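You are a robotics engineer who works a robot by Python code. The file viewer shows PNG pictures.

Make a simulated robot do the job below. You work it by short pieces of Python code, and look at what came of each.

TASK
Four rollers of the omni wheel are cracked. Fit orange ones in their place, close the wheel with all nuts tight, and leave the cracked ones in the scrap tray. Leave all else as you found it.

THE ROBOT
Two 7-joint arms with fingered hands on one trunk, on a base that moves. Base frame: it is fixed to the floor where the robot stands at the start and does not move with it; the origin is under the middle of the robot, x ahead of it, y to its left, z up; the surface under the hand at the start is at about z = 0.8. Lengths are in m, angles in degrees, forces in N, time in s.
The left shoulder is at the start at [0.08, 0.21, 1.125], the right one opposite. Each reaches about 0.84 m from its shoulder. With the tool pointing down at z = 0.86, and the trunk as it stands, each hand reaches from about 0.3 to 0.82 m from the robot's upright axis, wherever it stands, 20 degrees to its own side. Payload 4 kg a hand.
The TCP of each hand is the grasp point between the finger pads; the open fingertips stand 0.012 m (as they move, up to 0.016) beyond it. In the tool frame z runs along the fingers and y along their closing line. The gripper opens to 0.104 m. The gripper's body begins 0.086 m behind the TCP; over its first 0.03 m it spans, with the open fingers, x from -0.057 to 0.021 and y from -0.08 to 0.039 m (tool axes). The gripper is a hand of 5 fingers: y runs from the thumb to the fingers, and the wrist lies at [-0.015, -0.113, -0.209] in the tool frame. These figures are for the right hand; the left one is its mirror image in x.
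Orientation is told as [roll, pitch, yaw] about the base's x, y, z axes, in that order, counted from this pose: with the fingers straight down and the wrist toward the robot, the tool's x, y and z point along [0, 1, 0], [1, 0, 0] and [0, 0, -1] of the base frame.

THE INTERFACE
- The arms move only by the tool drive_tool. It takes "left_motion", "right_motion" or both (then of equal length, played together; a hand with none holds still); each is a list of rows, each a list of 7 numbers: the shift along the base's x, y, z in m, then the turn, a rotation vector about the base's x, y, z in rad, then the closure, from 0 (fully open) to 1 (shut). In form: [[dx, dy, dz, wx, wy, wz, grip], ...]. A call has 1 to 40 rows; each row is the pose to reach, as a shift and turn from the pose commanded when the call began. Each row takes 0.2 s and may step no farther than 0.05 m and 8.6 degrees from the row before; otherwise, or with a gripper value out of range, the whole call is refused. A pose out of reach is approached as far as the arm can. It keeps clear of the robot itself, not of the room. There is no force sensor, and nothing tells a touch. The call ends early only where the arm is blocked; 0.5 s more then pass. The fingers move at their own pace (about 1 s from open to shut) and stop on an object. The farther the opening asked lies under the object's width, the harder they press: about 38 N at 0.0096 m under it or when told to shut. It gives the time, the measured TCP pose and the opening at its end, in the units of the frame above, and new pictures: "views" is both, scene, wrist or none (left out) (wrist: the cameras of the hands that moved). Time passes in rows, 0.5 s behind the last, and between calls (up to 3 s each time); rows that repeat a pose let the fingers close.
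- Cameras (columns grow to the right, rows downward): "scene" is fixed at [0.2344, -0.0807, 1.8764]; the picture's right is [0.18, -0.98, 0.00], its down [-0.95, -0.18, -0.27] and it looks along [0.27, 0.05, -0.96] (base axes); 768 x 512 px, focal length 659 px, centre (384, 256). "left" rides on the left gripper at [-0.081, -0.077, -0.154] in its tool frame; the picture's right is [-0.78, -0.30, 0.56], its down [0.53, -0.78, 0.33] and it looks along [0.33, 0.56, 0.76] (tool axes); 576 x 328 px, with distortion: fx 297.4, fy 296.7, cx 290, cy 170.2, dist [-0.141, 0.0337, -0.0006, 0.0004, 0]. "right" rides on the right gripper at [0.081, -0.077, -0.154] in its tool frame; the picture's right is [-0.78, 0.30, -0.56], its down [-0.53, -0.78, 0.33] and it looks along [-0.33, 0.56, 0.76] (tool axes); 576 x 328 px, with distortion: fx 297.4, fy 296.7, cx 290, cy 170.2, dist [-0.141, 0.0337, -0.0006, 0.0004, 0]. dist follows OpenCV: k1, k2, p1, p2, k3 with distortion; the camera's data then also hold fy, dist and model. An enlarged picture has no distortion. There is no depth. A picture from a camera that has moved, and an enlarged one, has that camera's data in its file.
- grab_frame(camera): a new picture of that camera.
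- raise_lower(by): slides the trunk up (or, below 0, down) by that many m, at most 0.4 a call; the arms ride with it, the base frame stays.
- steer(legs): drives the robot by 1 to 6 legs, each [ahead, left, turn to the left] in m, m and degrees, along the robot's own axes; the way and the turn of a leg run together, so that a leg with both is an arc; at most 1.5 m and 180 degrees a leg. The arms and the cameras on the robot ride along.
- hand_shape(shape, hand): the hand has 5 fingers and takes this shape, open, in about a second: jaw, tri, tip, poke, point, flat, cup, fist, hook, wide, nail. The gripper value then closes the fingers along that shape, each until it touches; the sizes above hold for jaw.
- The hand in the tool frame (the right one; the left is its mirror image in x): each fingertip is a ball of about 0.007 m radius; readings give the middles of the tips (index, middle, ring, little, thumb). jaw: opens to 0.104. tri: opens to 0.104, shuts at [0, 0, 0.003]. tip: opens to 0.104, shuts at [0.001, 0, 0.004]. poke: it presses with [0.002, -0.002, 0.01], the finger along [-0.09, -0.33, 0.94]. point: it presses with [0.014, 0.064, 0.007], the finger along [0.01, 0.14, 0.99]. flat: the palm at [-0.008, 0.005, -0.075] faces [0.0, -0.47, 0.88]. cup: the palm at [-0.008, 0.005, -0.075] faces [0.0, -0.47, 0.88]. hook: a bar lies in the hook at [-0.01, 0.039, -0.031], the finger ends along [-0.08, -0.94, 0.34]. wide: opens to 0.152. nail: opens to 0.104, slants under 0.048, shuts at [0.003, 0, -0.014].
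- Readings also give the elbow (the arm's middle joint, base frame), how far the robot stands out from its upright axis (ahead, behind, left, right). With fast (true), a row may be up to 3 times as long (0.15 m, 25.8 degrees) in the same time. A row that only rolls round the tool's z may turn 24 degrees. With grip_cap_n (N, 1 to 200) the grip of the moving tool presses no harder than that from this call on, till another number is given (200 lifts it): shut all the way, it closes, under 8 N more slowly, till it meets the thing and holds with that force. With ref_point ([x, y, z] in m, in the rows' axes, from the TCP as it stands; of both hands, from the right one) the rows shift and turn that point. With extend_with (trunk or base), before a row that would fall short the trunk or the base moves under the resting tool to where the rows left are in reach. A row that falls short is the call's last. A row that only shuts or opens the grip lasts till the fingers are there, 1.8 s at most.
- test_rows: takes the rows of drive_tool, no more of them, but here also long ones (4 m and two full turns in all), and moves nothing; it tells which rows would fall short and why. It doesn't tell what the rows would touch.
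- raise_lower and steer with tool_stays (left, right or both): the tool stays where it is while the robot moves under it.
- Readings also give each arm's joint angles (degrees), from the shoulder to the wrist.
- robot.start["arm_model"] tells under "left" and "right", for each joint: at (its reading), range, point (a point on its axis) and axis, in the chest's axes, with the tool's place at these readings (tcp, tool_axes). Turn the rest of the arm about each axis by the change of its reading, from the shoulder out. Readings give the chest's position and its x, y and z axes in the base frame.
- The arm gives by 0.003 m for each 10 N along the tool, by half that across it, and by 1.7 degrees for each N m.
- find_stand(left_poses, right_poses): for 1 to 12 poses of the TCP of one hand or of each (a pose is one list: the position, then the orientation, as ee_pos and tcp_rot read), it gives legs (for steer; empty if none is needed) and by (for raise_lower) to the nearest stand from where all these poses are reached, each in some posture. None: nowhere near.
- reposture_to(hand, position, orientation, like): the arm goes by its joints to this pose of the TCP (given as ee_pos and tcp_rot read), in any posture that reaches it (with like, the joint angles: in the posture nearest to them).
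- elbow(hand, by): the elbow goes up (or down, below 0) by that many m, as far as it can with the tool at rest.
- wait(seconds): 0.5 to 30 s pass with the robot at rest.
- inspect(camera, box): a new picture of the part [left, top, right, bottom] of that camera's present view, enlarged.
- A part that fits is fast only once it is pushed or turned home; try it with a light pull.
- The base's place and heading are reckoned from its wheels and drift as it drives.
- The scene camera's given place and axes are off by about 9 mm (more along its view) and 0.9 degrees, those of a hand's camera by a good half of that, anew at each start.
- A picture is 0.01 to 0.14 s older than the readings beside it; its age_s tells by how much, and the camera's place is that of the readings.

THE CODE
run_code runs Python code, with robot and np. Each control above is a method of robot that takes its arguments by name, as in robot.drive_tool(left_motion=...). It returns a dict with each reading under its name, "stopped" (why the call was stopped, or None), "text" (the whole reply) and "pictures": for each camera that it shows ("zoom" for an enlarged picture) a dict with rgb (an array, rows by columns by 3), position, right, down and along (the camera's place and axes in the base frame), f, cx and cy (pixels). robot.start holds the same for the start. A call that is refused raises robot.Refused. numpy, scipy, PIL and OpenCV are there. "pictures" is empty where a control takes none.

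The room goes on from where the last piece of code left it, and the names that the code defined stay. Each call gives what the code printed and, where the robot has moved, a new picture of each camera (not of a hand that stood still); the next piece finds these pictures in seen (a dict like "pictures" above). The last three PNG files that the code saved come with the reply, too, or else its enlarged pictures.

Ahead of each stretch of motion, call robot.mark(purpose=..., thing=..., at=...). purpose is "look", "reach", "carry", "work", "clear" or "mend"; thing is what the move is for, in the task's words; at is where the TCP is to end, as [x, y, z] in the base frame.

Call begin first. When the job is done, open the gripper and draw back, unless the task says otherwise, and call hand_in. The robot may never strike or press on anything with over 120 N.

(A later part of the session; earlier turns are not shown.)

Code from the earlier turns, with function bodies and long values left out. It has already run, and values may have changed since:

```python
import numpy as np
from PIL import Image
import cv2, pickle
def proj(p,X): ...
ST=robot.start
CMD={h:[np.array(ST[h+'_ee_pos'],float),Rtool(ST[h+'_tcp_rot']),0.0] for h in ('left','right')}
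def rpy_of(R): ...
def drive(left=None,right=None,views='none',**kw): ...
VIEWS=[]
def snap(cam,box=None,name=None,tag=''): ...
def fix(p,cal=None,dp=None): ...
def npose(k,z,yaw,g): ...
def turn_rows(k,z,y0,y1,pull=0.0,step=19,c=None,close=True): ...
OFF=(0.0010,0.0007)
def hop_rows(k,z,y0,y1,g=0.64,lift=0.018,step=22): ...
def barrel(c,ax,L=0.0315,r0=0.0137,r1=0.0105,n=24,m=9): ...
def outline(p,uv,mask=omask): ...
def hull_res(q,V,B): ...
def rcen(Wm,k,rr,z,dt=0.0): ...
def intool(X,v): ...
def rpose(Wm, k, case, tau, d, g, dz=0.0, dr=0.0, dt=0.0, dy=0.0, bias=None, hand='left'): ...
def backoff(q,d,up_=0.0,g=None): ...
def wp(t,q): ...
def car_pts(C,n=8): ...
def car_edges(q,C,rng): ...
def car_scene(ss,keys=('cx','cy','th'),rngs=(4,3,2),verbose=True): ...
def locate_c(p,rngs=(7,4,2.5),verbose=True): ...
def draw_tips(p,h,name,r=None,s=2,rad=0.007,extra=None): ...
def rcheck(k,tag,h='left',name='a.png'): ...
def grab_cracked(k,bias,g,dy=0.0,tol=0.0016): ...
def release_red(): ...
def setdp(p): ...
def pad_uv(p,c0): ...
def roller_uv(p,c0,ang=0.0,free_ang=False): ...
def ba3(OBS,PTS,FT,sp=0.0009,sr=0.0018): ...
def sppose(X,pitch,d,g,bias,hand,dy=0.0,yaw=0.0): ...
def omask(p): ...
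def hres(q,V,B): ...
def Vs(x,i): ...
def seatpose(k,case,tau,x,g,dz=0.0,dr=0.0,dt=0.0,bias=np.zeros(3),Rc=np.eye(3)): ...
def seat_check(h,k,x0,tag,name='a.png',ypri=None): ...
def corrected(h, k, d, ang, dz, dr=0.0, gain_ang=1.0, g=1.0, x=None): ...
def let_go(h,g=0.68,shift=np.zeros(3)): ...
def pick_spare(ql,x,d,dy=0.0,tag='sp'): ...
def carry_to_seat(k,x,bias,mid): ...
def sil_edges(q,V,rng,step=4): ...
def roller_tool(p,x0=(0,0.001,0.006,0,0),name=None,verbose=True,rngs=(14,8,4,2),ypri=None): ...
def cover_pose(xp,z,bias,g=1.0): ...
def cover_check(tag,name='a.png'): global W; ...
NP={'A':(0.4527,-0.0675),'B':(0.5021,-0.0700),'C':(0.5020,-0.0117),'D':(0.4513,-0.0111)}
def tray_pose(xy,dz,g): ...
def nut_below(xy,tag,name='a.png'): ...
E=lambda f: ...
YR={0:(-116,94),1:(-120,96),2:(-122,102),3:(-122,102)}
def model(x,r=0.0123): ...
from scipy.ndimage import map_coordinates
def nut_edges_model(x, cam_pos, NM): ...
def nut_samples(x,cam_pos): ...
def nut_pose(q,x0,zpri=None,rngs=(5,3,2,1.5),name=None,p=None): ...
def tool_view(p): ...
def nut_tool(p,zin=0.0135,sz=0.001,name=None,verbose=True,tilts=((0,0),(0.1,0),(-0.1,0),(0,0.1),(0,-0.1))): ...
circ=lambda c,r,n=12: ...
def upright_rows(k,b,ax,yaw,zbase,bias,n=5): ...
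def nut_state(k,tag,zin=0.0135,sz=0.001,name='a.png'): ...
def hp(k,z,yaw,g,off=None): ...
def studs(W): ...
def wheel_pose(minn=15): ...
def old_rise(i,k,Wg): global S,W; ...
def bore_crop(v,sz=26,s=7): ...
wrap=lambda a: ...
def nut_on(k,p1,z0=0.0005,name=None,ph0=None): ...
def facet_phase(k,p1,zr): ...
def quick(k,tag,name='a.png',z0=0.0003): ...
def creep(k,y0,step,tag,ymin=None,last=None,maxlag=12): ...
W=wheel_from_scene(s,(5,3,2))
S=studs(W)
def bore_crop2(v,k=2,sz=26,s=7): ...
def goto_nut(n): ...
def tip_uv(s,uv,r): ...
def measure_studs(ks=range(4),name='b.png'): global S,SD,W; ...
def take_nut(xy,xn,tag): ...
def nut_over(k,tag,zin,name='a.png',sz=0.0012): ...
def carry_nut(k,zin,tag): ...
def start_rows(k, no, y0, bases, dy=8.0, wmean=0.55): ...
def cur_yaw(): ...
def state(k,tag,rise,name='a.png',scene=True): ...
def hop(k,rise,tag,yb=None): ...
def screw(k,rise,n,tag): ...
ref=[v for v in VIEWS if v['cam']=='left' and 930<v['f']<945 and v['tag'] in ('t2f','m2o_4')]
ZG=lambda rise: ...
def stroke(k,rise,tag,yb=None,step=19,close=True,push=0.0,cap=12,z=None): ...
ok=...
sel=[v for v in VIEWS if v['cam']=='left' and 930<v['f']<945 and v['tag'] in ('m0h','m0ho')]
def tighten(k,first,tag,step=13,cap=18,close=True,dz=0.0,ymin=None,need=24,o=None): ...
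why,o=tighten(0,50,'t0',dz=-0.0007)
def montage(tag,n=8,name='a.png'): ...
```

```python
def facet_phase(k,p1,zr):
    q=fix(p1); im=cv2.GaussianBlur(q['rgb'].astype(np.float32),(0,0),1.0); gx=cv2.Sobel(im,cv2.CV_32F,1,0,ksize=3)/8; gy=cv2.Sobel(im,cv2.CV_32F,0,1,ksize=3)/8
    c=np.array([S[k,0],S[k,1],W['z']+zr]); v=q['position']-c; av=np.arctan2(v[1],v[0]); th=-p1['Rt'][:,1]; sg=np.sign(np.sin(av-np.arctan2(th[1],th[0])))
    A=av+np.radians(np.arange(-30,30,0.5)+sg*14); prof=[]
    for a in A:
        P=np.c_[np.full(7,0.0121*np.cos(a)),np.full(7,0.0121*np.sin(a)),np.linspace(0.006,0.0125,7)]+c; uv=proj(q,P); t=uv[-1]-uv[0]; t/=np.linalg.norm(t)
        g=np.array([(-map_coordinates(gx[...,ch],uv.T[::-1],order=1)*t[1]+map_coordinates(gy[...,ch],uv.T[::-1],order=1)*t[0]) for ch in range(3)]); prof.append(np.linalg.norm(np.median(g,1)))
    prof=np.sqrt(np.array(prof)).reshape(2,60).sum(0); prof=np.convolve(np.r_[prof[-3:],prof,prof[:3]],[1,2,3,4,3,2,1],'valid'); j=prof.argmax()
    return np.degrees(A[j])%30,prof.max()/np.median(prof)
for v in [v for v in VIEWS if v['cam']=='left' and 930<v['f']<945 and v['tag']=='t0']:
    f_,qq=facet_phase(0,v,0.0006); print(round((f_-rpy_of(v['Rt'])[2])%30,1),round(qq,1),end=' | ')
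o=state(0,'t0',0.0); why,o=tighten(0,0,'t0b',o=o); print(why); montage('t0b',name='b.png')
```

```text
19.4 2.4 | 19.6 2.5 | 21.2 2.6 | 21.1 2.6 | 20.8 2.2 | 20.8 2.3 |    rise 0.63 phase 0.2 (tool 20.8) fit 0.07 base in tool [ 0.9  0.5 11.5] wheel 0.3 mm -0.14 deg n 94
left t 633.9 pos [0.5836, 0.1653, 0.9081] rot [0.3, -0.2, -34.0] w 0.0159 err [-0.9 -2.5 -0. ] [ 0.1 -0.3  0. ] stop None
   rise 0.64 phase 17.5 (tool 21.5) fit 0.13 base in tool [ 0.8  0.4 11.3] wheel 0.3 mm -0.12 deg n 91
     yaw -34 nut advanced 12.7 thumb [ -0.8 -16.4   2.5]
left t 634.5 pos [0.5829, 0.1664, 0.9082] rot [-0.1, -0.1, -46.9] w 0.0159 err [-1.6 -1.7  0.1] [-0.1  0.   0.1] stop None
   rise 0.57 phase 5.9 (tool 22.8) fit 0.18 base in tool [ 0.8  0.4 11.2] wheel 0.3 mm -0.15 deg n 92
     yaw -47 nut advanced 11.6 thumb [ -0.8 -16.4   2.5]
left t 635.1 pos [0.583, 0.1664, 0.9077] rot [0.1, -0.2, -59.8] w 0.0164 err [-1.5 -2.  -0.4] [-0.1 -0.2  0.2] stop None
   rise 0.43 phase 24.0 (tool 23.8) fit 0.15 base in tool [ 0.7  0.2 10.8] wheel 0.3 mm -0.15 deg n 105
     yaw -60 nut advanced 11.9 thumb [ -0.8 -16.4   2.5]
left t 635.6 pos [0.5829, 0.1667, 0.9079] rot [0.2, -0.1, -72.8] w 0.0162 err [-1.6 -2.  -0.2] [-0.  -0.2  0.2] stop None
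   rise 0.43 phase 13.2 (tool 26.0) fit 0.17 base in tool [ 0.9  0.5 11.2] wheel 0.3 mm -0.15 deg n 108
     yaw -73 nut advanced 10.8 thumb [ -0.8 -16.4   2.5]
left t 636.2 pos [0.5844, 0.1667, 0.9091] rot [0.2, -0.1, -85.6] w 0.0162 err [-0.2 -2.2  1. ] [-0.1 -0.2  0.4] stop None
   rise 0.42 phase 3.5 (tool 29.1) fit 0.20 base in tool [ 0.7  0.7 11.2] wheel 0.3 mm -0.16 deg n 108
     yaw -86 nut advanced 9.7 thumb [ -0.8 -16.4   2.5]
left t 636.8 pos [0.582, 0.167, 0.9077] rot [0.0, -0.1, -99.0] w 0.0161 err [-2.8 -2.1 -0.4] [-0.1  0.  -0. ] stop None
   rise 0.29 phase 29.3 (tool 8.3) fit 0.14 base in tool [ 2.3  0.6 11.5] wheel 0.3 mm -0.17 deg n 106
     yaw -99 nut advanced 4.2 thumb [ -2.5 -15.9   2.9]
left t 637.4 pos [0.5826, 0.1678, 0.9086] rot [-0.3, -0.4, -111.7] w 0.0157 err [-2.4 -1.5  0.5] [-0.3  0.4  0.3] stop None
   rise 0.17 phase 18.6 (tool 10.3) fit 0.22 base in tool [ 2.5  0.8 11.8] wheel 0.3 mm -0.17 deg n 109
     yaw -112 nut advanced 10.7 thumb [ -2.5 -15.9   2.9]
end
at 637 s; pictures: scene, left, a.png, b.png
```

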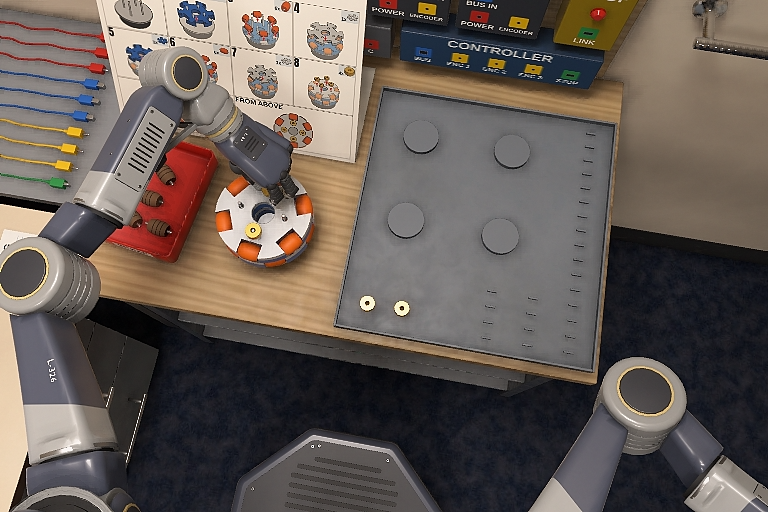

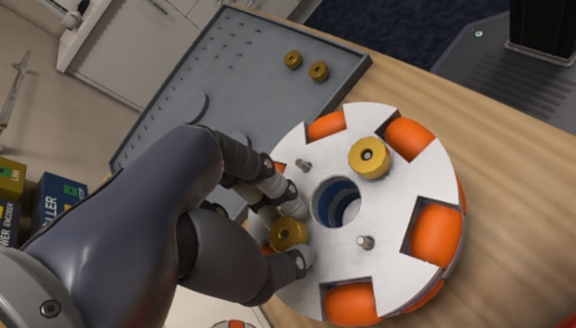

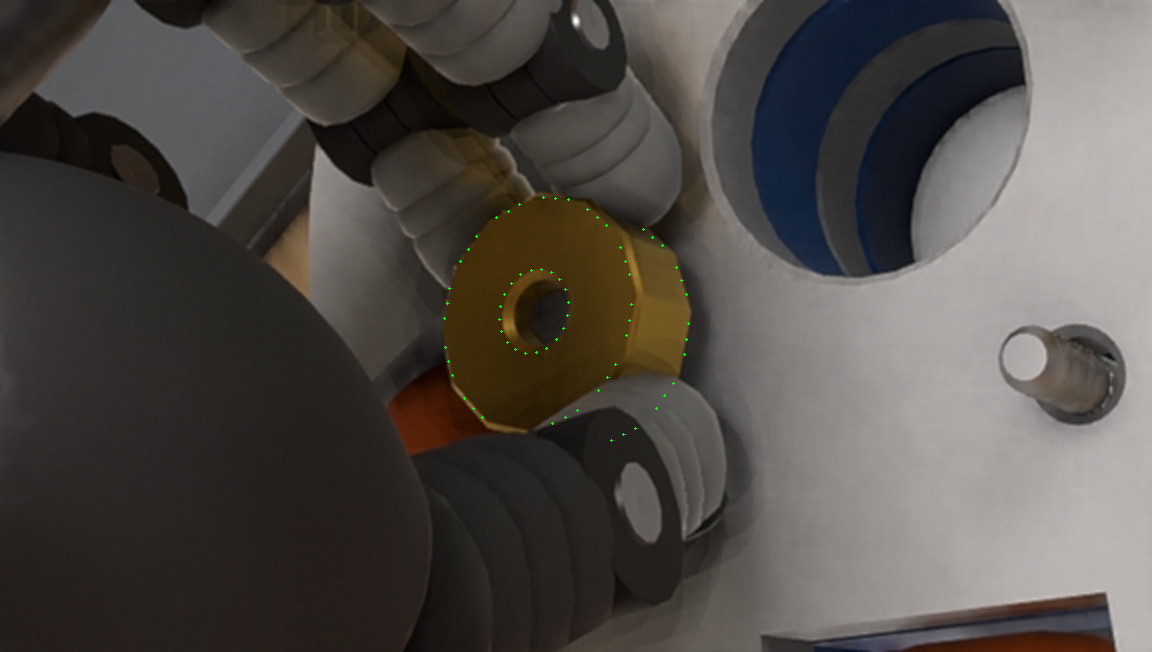

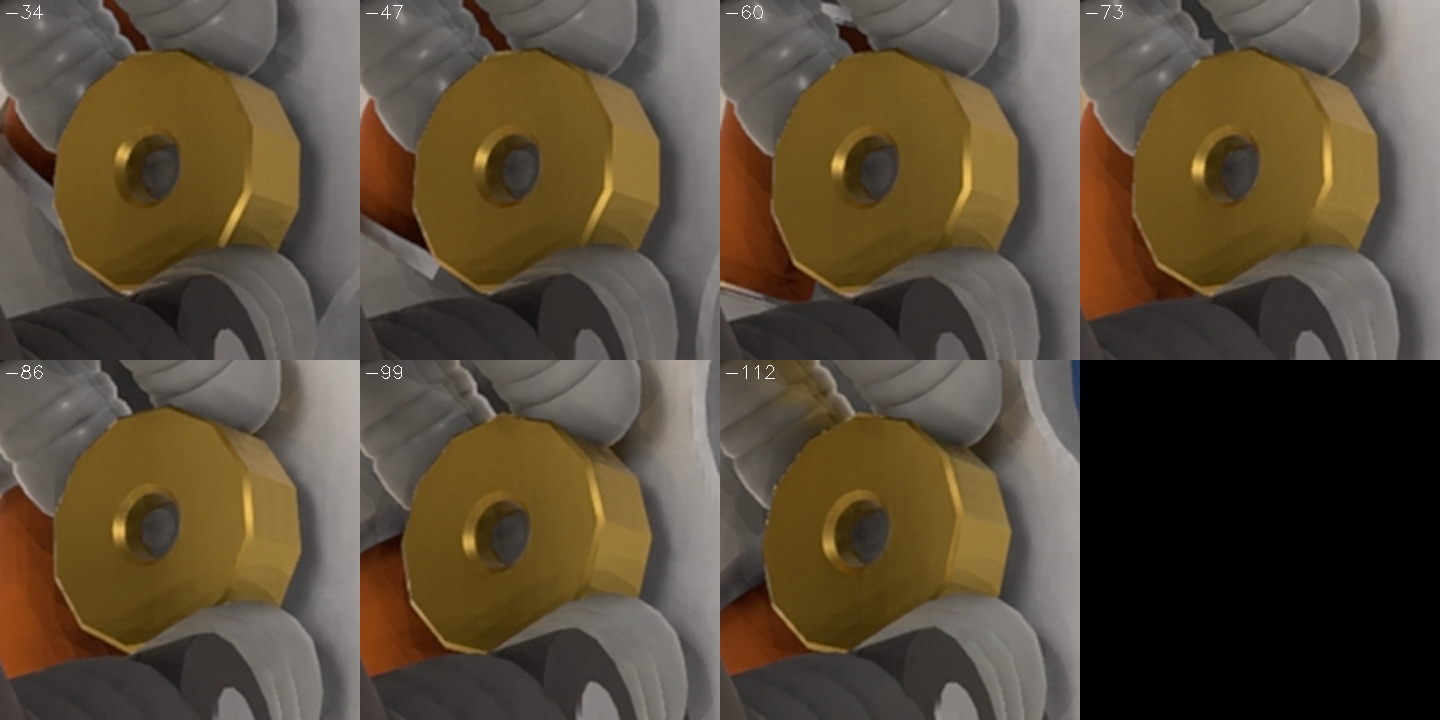

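```python
def flat_yaw(wph,near): 
    y=wph-12; return y+30*round((near-y)/30)
ya=flat_yaw(o['wph'],-20); print(ya)
ok,o=hop(0,-0.0004,'t0co',yb=ya)
Image.fromarray(np.hstack([bore_crop(v) for v in [VIEWS[101],ref[1],[v for v in VIEWS if v['tag']=='t0b' and v['cam']=='left'][-1],[v for v in VIEWS if v['tag']=='t0co' and v['cam']=='left'][-1]]])).save('c.png')
if ok:
    c=CMD['left']; r=drive(left=[[c[0],c[1],1.0]],grip_cap_n=18); o=state(0,'t0c',0.0)
    why,o=tighten(0,0,'t0c',step=11,o=o,need=30); print(why); montage('t0c',n=12,name='b.png')
```

```text
-23.390987011145725
left t 640.7 pos [0.5832, 0.1648, 0.9102] rot [0.0, -0.2, -23.4] w 0.0373 err [-1.4 -2.8  1.3] [-0.1 -0.2 -0. ] stop None
   rise 0.60 phase 19.9 (tool 13.3) fit 0.18 base in tool [ 1.4  0.5 12.6] wheel 0.3 mm -0.15 deg n 93
left t 642.0 pos [0.5834, 0.1647, 0.9098] rot [0.0, -0.1, -23.4] w 0.0189 err [-1.2 -2.9  0.9] [-0.  -0.1 -0. ] stop None
   rise 0.48 phase 19.5 (tool 12.9) fit 0.12 base in tool [ 1.3  0.5 12.3] wheel 0.3 mm -0.15 deg n 93
left t 642.7 pos [0.5833, 0.1669, 0.9104] rot [0.0, 0.0, -34.1] w 0.0182 err [-1.2 -0.9  1.5] [0.  0.  0.3] stop None
   rise 0.54 phase 19.3 (tool 23.4) fit 0.14 base in tool [ 0.5  0.3 12.3] wheel 0.3 mm -0.14 deg n 91
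     yaw -34 nut advanced 0.2 thumb [ -2.9 -15.3   1.9]
left t 643.3 pos [0.5832, 0.1669, 0.9104] rot [-0.1, -0.1, -45.4] w 0.0174 err [-1.3 -1.2  1.5] [-0.1  0.  -0. ] stop None
   rise 0.52 phase 19.0 (tool 4.4) fit 0.16 base in tool [ 0.7  0.2 12.3] wheel 0.3 mm -0.17 deg n 89
     yaw -45 nut advanced 0.3 thumb [ -5.  -17.3   2.1]
left t 644.0 pos [0.5825, 0.1662, 0.9096] rot [0.0, 0.0, -56.2] w 0.0172 err [-2.  -2.1  0.7] [0.  0.  0.2] stop None
   rise 0.47 phase 19.6 (tool 15.8) fit 0.20 base in tool [ 1.5  0.  12.3] wheel 0.3 mm -0.18 deg n 105
     yaw -56 nut advanced -0.6 thumb [ -6.4 -14.8   1.8]
tight
at 644 s; pictures: scene, left, c.png, a.png, b.png
```

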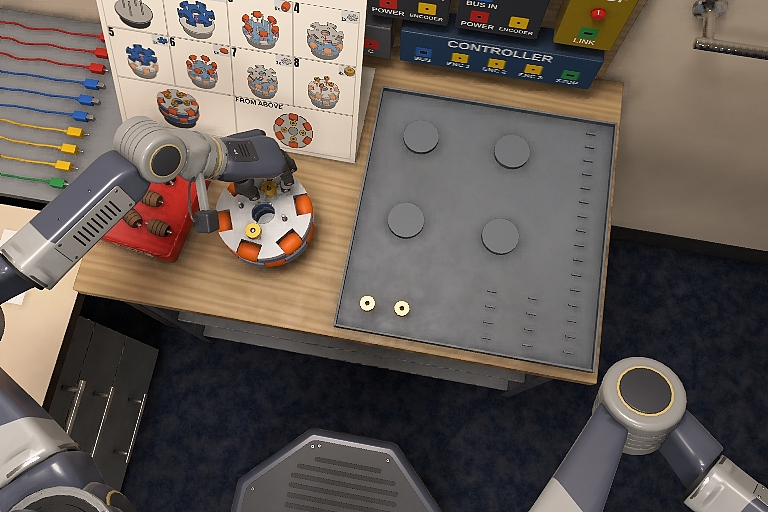

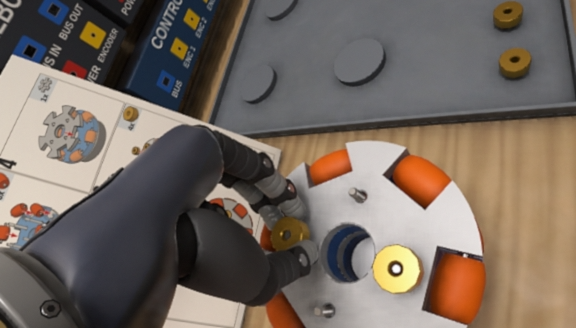

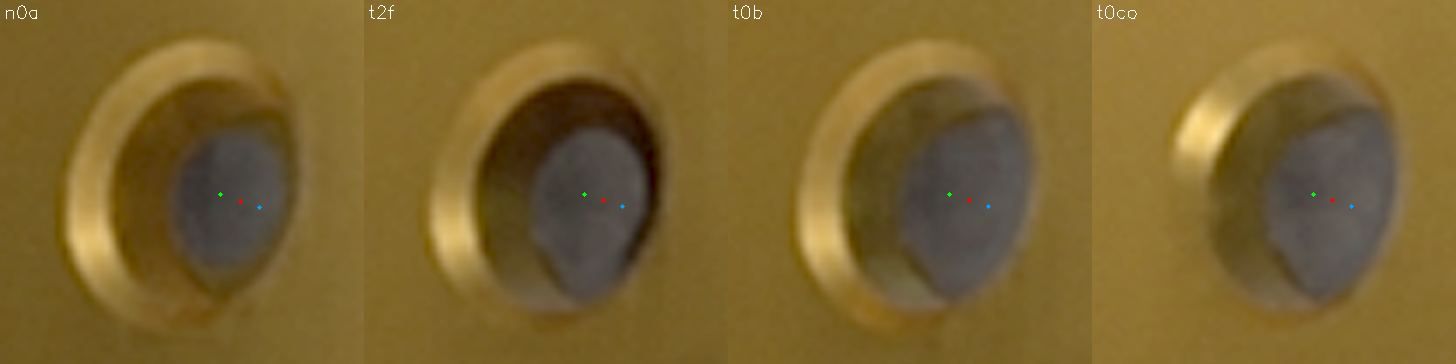

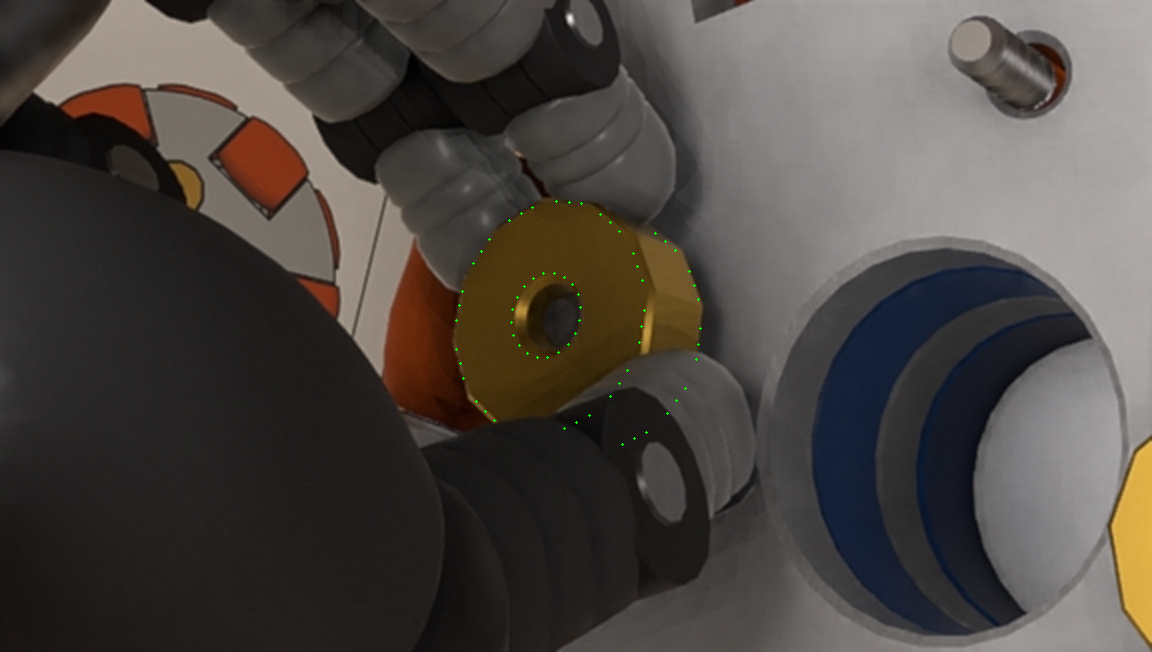

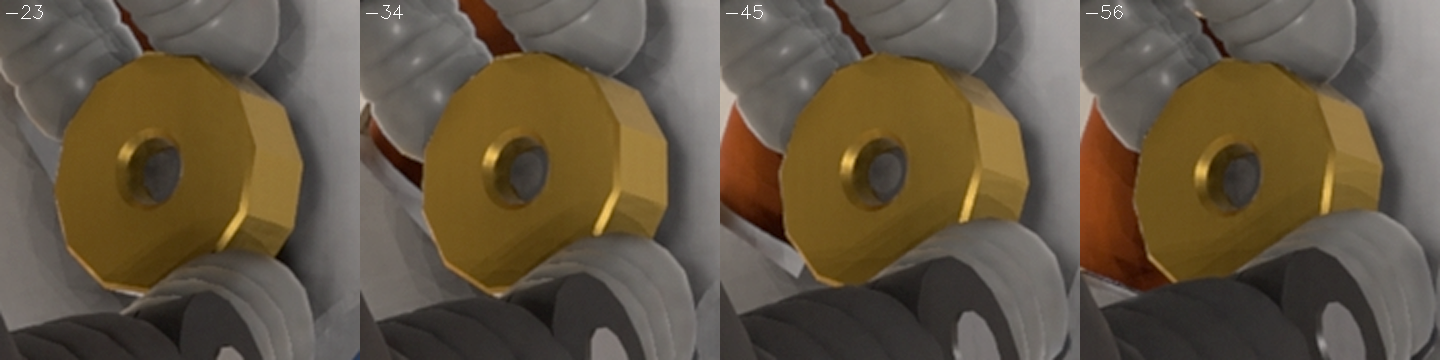

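```python
def leave_nut(g=0.66):
    c=CMD['left']; robot.mark(purpose='clear',thing='nut, tight on its stud',at=[float(v) for v in c[0]+[0,0,0.028]])
    return drive(left=[[c[0]+[0,0,0.001],c[1],g],[c[0]+[0,0,0.011],c[1],g],[c[0]+[0,0,0.028],c[1],g]],grip_cap_n=10)
r=leave_nut(); p=snap('left',[300,170,520,328],name='c.png')
NP['D']=(0.4513+0.0003,-0.0111); NP['A']=(0.4527+0.0003,-0.0675)
xn=goto_nut('D'); measure_studs()
```

```text
left t 645.1 pos [0.5828, 0.1667, 0.9371] rot [0.0, 0.1, -56.3] w 0.0345 err [-1.7 -1.6  0.2] [0.1 0.1 0.1] stop None
11 every row is in reach
left t 647.5 pos [0.4498, -0.0112, 0.8418] rot [0.0, 0.1, -45.2] w 0.0376 err [-2.4 -2.1  2.2] [ 0.1  0.1 -0.2] stop None
[26.6, 92.7, -109.5, 104.7, 58.3, -42.1, 49.9]
nut [ 0.4518 -0.011   0.8067] rise -90.64 phase 28.1 inl 164 258
nut base in tool [ 1.8  0.8 35.3]
wheel n 140 med 0.09 0.5479 0.1703 -7.11
SD [[0.68, 0.7], [0.36, 0.52], [0.66, 0.69], [0.47, 0.54]]
at 648 s; pictures: scene, left, c.png, a.png, b.png
```

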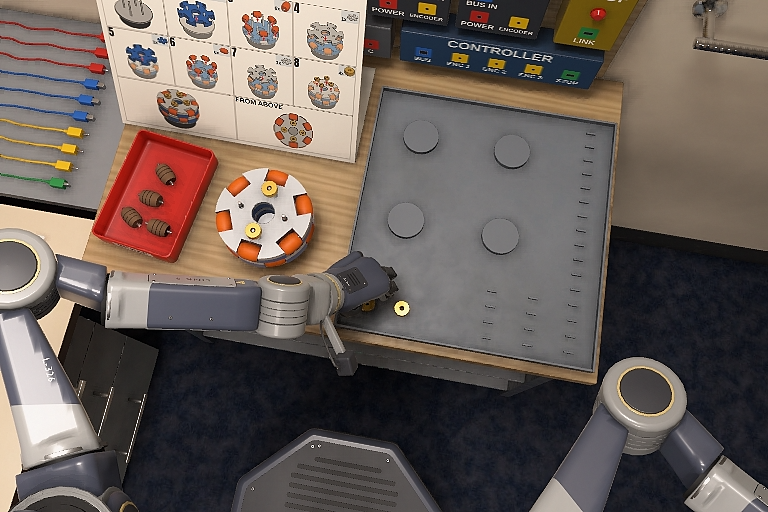

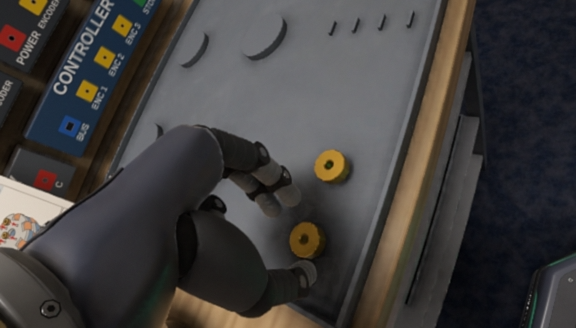

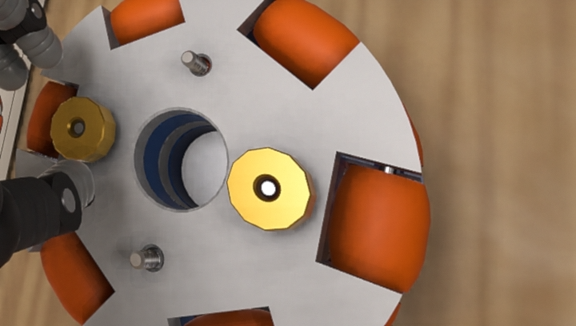

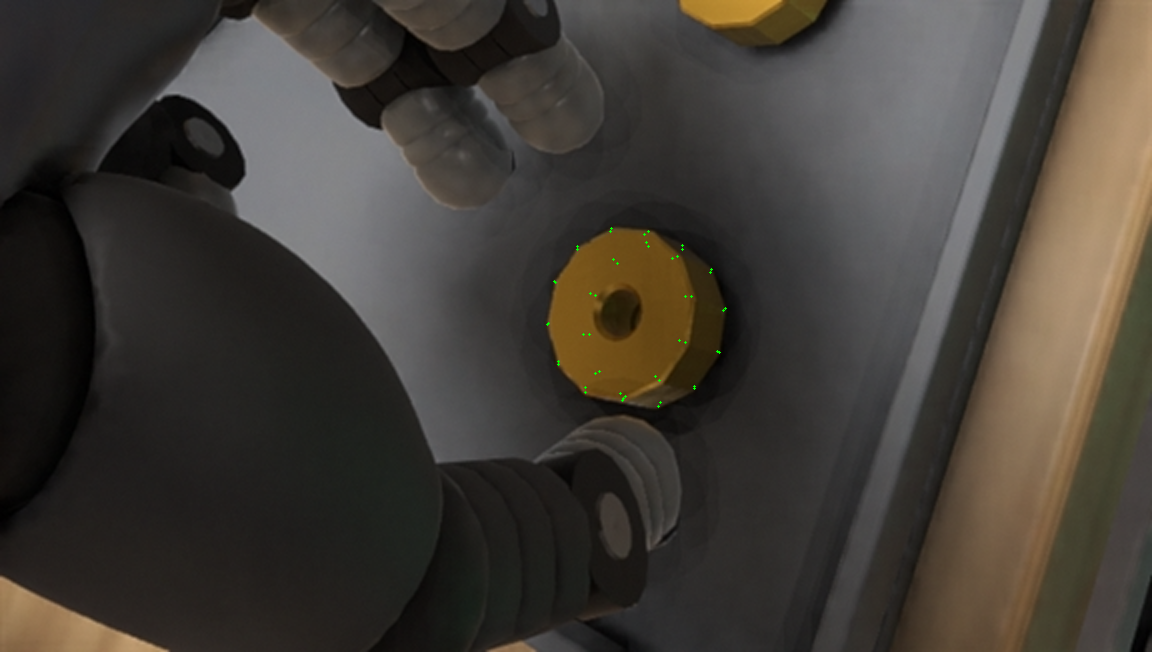

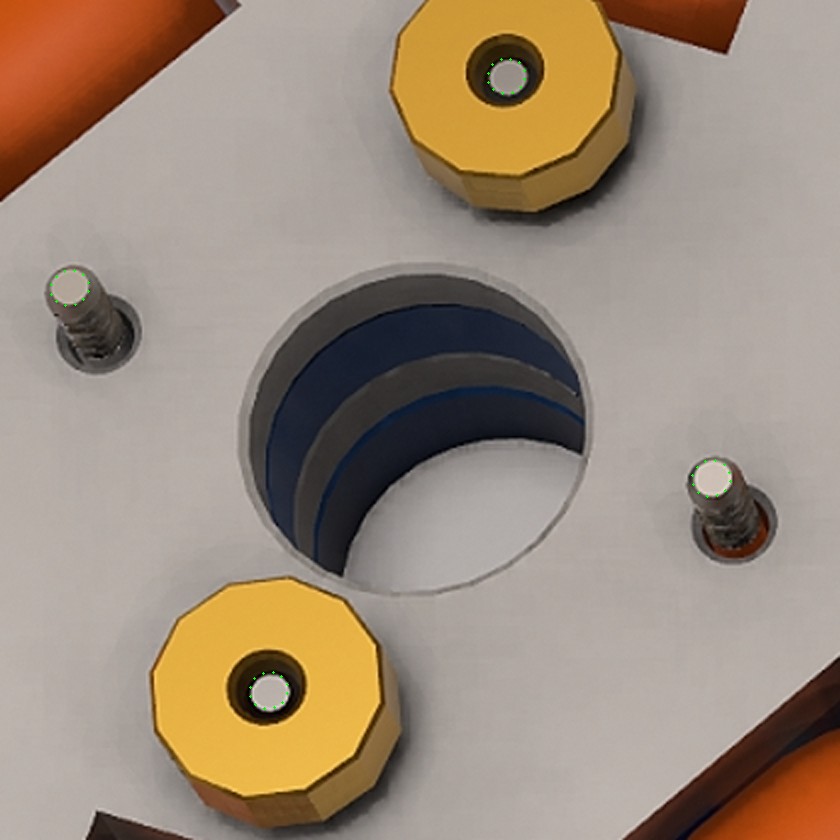

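```python
YR[1]=(-114,96); YR[3]=(-125,100)
res=take_nut(NP['D'],xn,'nD')
if res is not None and ST['left_grip_width']>0.012 and np.abs(np.degrees(res[0][1][:2])).max()<7:
    zin=(res[1]+res[0][0][2])/2; no=carry_nut(1,zin,'m1a')
```

```text
left t 648.7 pos [0.4502, -0.0117, 0.8191] rot [0.1, 0.2, -45.1] w 0.0376 err [-2.5 -2.9  1.5] [ 0.2  0.1 -0.1] stop None
nut [ 0.4508 -0.0109  0.8067] rise -90.64 phase 29.0 inl 178 279
nut base in tool [ 1.   0.5 12.6]
left t 650.0 pos [0.4504, -0.0117, 0.8192] rot [0.1, 0.2, -45.1] w 0.0174 err [-2.3 -2.9  1.6] [ 0.2  0.1 -0.1] stop None
[[-0.0094, 0.0154, 0.0037], [0.0089, 0.0145, 0.0039], [0.0254, -0.0076, -0.0554], [0.0349, -0.0073, -0.0617], [0.0002, -0.0187, 0.0032]]
zin 0.012698933804815363
nut in tool: base [ 1.1 -0.6 12.2] lean (x,y) deg [-4.3 -2.4] phase 13.0 med 0.38 53
24 every row is in reach
left t 655.2 pos [0.5513, 0.2067, 0.9272] rot [0.1, -0.4, 95.7] w 0.0168 err [-3.  -1.9  0.1] [ 0.4  0.1 -0.3] stop None
[16.7, 103.8, -110.6, 66.3, 87.6, -106.5, 139.8] [[-0.0094, 0.0154, 0.0037], [0.0089, 0.0145, 0.0043], [0.0247, -0.0037, -0.0653], [0.037, -0.0051, -0.0696], [0.002, -0.0168, 0.003]]
in tool [ 0.7  0.5 12.5] | base - stud [-0.9  1.2 18.7] lean [-0.3 -0.9] | true-cmd [-1.8 -1.4  1.5] w 0.0168
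at 655 s; pictures: scene, left, b.png, a.png
```

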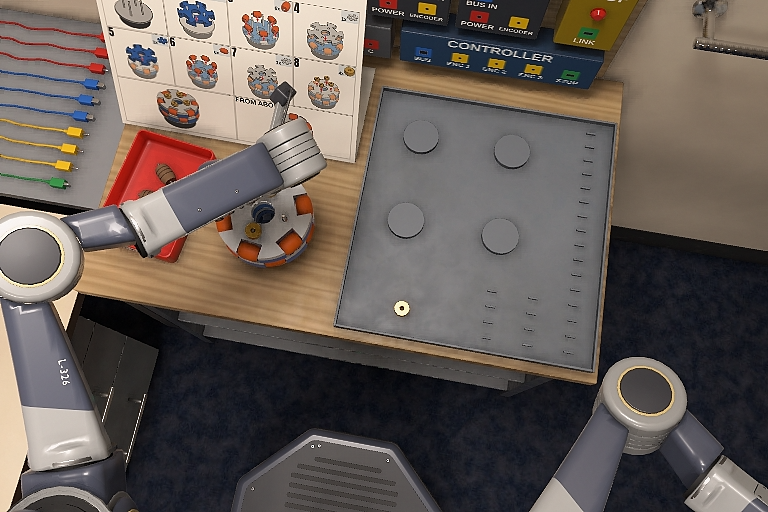

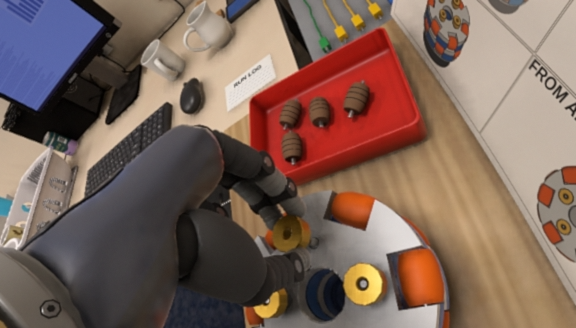

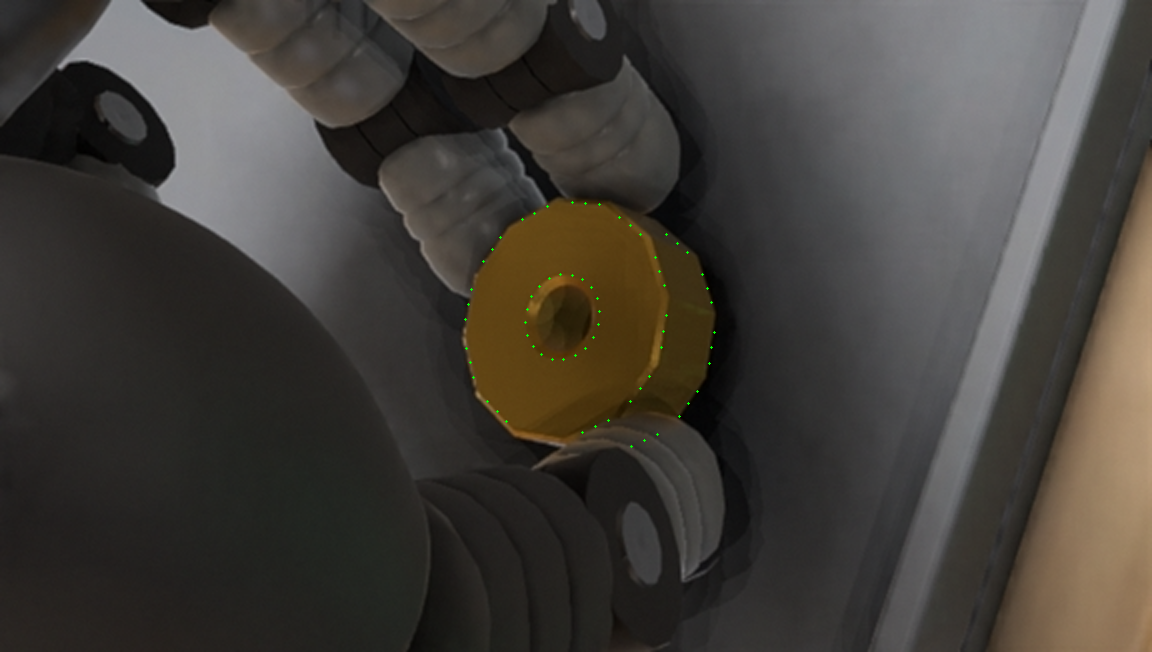

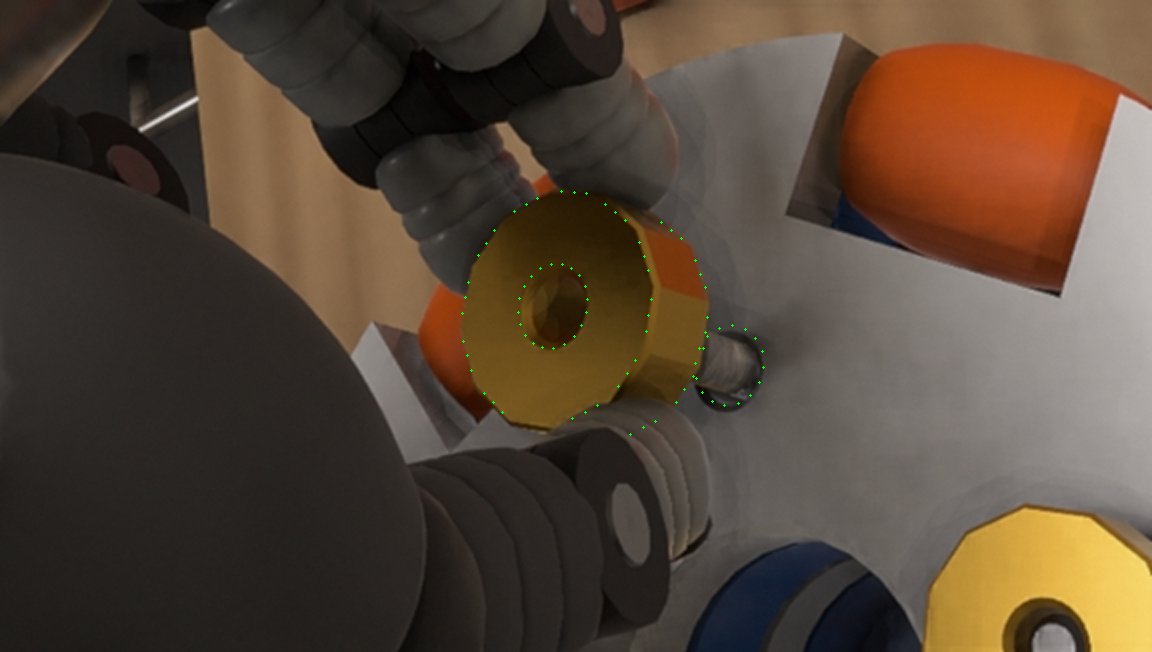

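```python
robot.mark(purpose='work',thing='nut, screwed onto its stud',at=[float(S[1,0]),float(S[1,1]),0.909])
ps=start_rows(1,no,cur_yaw(),np.array([16.0,14.0,12.6,11.4,10.4,9.4,8.4])*1e-3,dy=6.0)
r=drive(left=ps); no=nut_over(1,'m1b',no['b'][2])
if np.abs(no['lean']).max()<4.5 and no['B'][2]<0.0103:
    ps=start_rows(1,no,cur_yaw(),np.array([7.8,6.8,5.9,5.1,4.5,4.0,3.7])*1e-3,dy=7.0)
    r=drive(left=ps); no=nut_over(1,'m1c',no['b'][2],name='b.png')
```

```text
left t 657.0 pos [0.5528, 0.2053, 0.9184] rot [0.2, -0.3, 54.0] w 0.0174 err [-1.8 -2.2  1. ] [ 0.4 -0.   0. ] stop None
in tool [ 0.4  0.4 12. ] | base - stud [-0.2 -0.3  9.5] lean [-0. -2.] | true-cmd [-2.  -1.9  1.4] w 0.0174
left t 658.8 pos [0.5523, 0.2064, 0.9134] rot [-0.2, 0.0, 4.9] w 0.0185 err [-1.8 -1.7  1.2] [-0.2 -0.  -0.1] stop None
in tool [ 0.1  0.6 12.3] | base - stud [0.2 0.2 4.1] lean [-0.7 -0.7] | true-cmd [-1.8 -1.5  1.5] w 0.0185
at 659 s; pictures: scene, left, a.png, b.png
```

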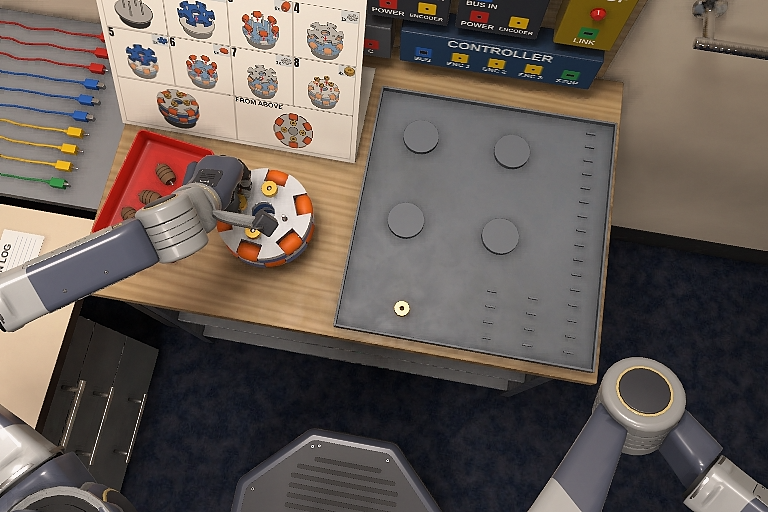

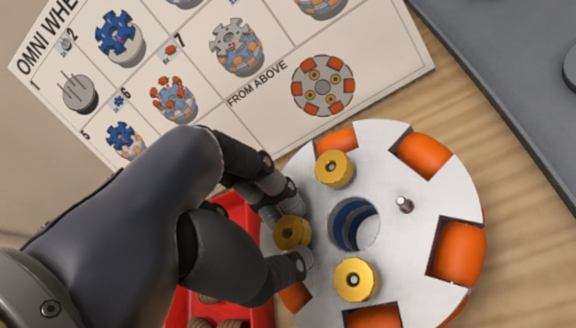

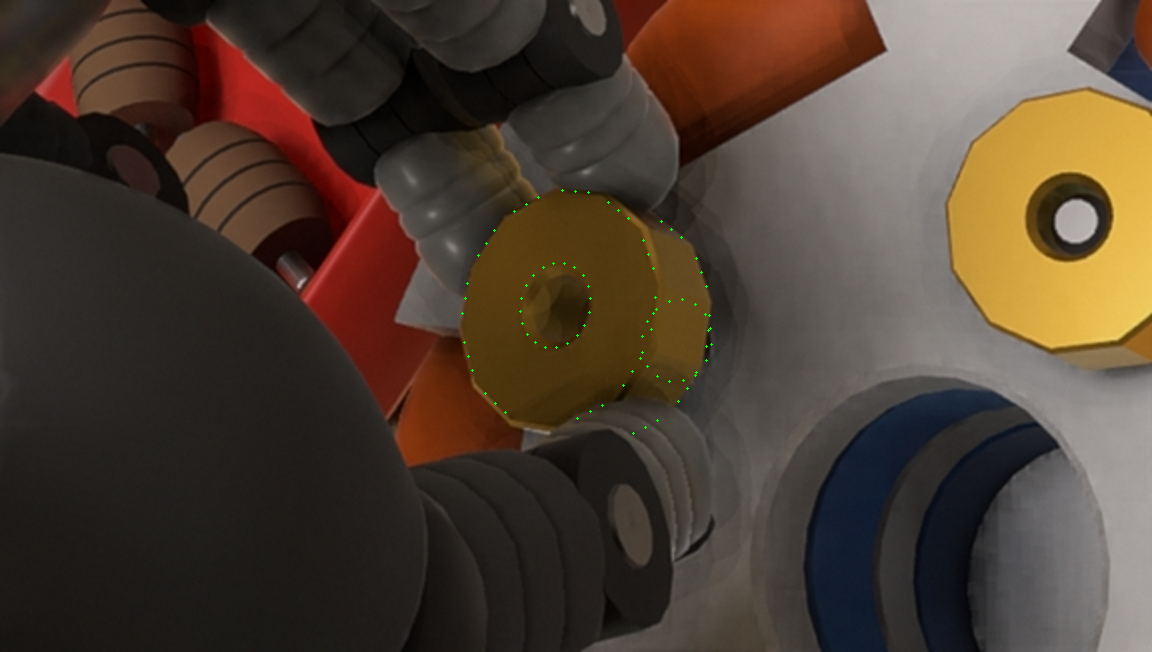

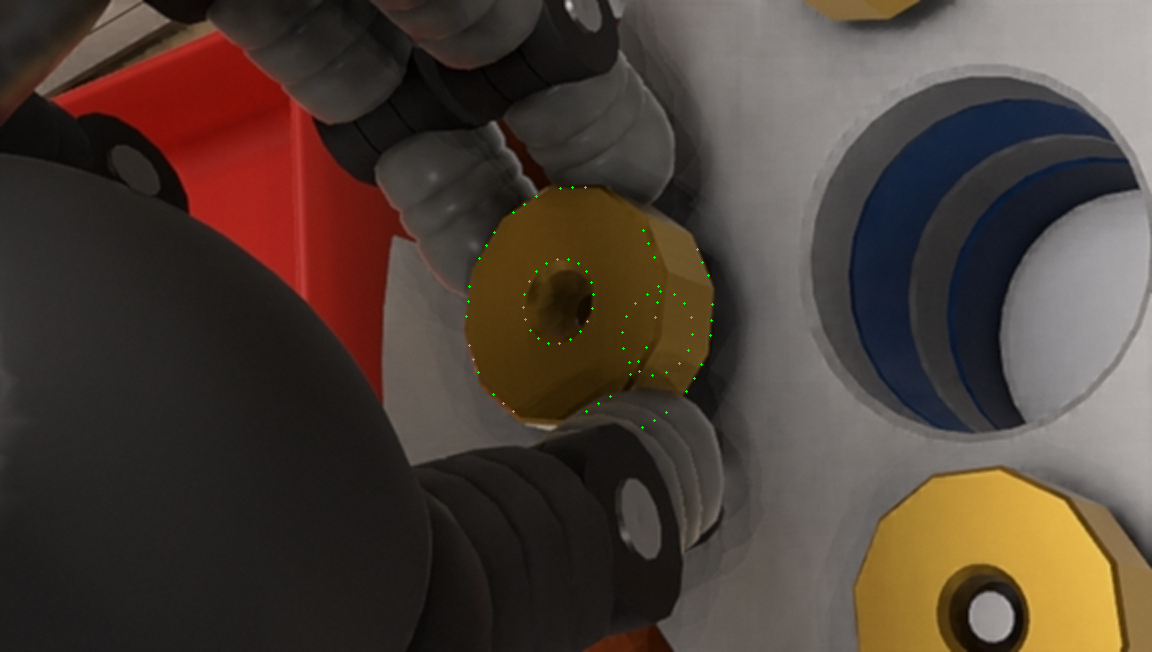

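```python
def hop(k,rise,tag,yb=None):
    ya=cur_yaw(); yb=YR[k][1] if yb is None else yb
    r=drive(left=hop_rows(k,ZG(rise),ya,yb,g=0.66)); o=state(k,tag,max(rise,0),name='b.png')
    return (not r['stopped']) and np.linalg.norm(o['b'][:2]-OFF)<0.003 and o['cost']<0.4 and (o['dS']<0.0015 or o['n']<30),o
ZG=lambda rise:W['z']+max(rise,-0.0004)+0.0114
ok,o1=stroke(1,0.0042,'m1d',step=17,close=False,push=0.0005,cap=10)
if ok:
    ok,o2=hop(1,0.0039,'m1e'); RISE=(o1['rise']+o2['rise'])/2; print(RISE)
    if ok: RISE=screw(1,RISE,2,'m1f')
```

```text
left t 661.0 pos [0.5519, 0.2071, 0.9143] rot [0.0, -0.5, -114.3] w 0.0191 err [-1.8 -2.5  2.9] [-0.5  0.2 -0.3] stop None
   rise 4.08 phase 19.4 (tool 13.7) fit 0.13 base in tool [ 1.4 -0.  12.3] wheel 0.0 mm 0.00 deg n 116
left t 665.5 pos [0.5538, 0.2065, 0.9145] rot [-0.2, 0.0, 96.0] w 0.0354 err [-1.6 -1.5  1.9] [ 0.  -0.2  0. ] stop None
   rise 4.08 phase 18.7 (tool 12.7) fit 0.12 base in tool [ 1.   0.5 12.6] wheel 0.1 mm 0.05 deg n 61
0.004079565101968802
left t 669.7 pos [0.5514, 0.2065, 0.9134] rot [0.2, -0.3, -113.9] w 0.0158 err [-2.3 -3.1  1.3] [-0.4 -0.1  0.1] stop None
   rise 3.50 phase 19.3 (tool 13.2) fit 0.15 base in tool [ 1.3 -0.5 12.5] wheel 0.0 mm 0.00 deg n 116
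left t 674.2 pos [0.5536, 0.2048, 0.9133] rot [0.1, -0.2, 95.9] w 0.0346 err [-1.8 -3.2  1.1] [ 0.2  0.1 -0.1] stop None
   rise 3.39 phase 20.1 (tool 14.2) fit 0.10 base in tool [ 1.1  0.6 12.5] wheel 0.1 mm 0.06 deg n 58
rise 3.45
left t 678.3 pos [0.5512, 0.2067, 0.9134] rot [-0.2, -0.3, -114.1] w 0.0162 err [-2.5 -2.9  1.7] [-0.2  0.3 -0.1] stop None
   rise 2.92 phase 21.6 (tool 15.7) fit 0.15 base in tool [ 1.8  0.2 12.7] wheel 0.0 mm 0.01 deg n 116
left t 682.9 pos [0.5545, 0.2042, 0.9134] rot [0.0, -0.5, 96.2] w 0.0356 err [-0.9 -3.8  1.8] [0.5 0.1 0.2] stop None
   rise 2.75 phase 20.4 (tool 14.2) fit 0.10 base in tool [ 1.6  1.2 13.3] wheel 0.1 mm 0.06 deg n 60
rise 2.84
at 683 s; pictures: scene, left, a.png, b.png
```

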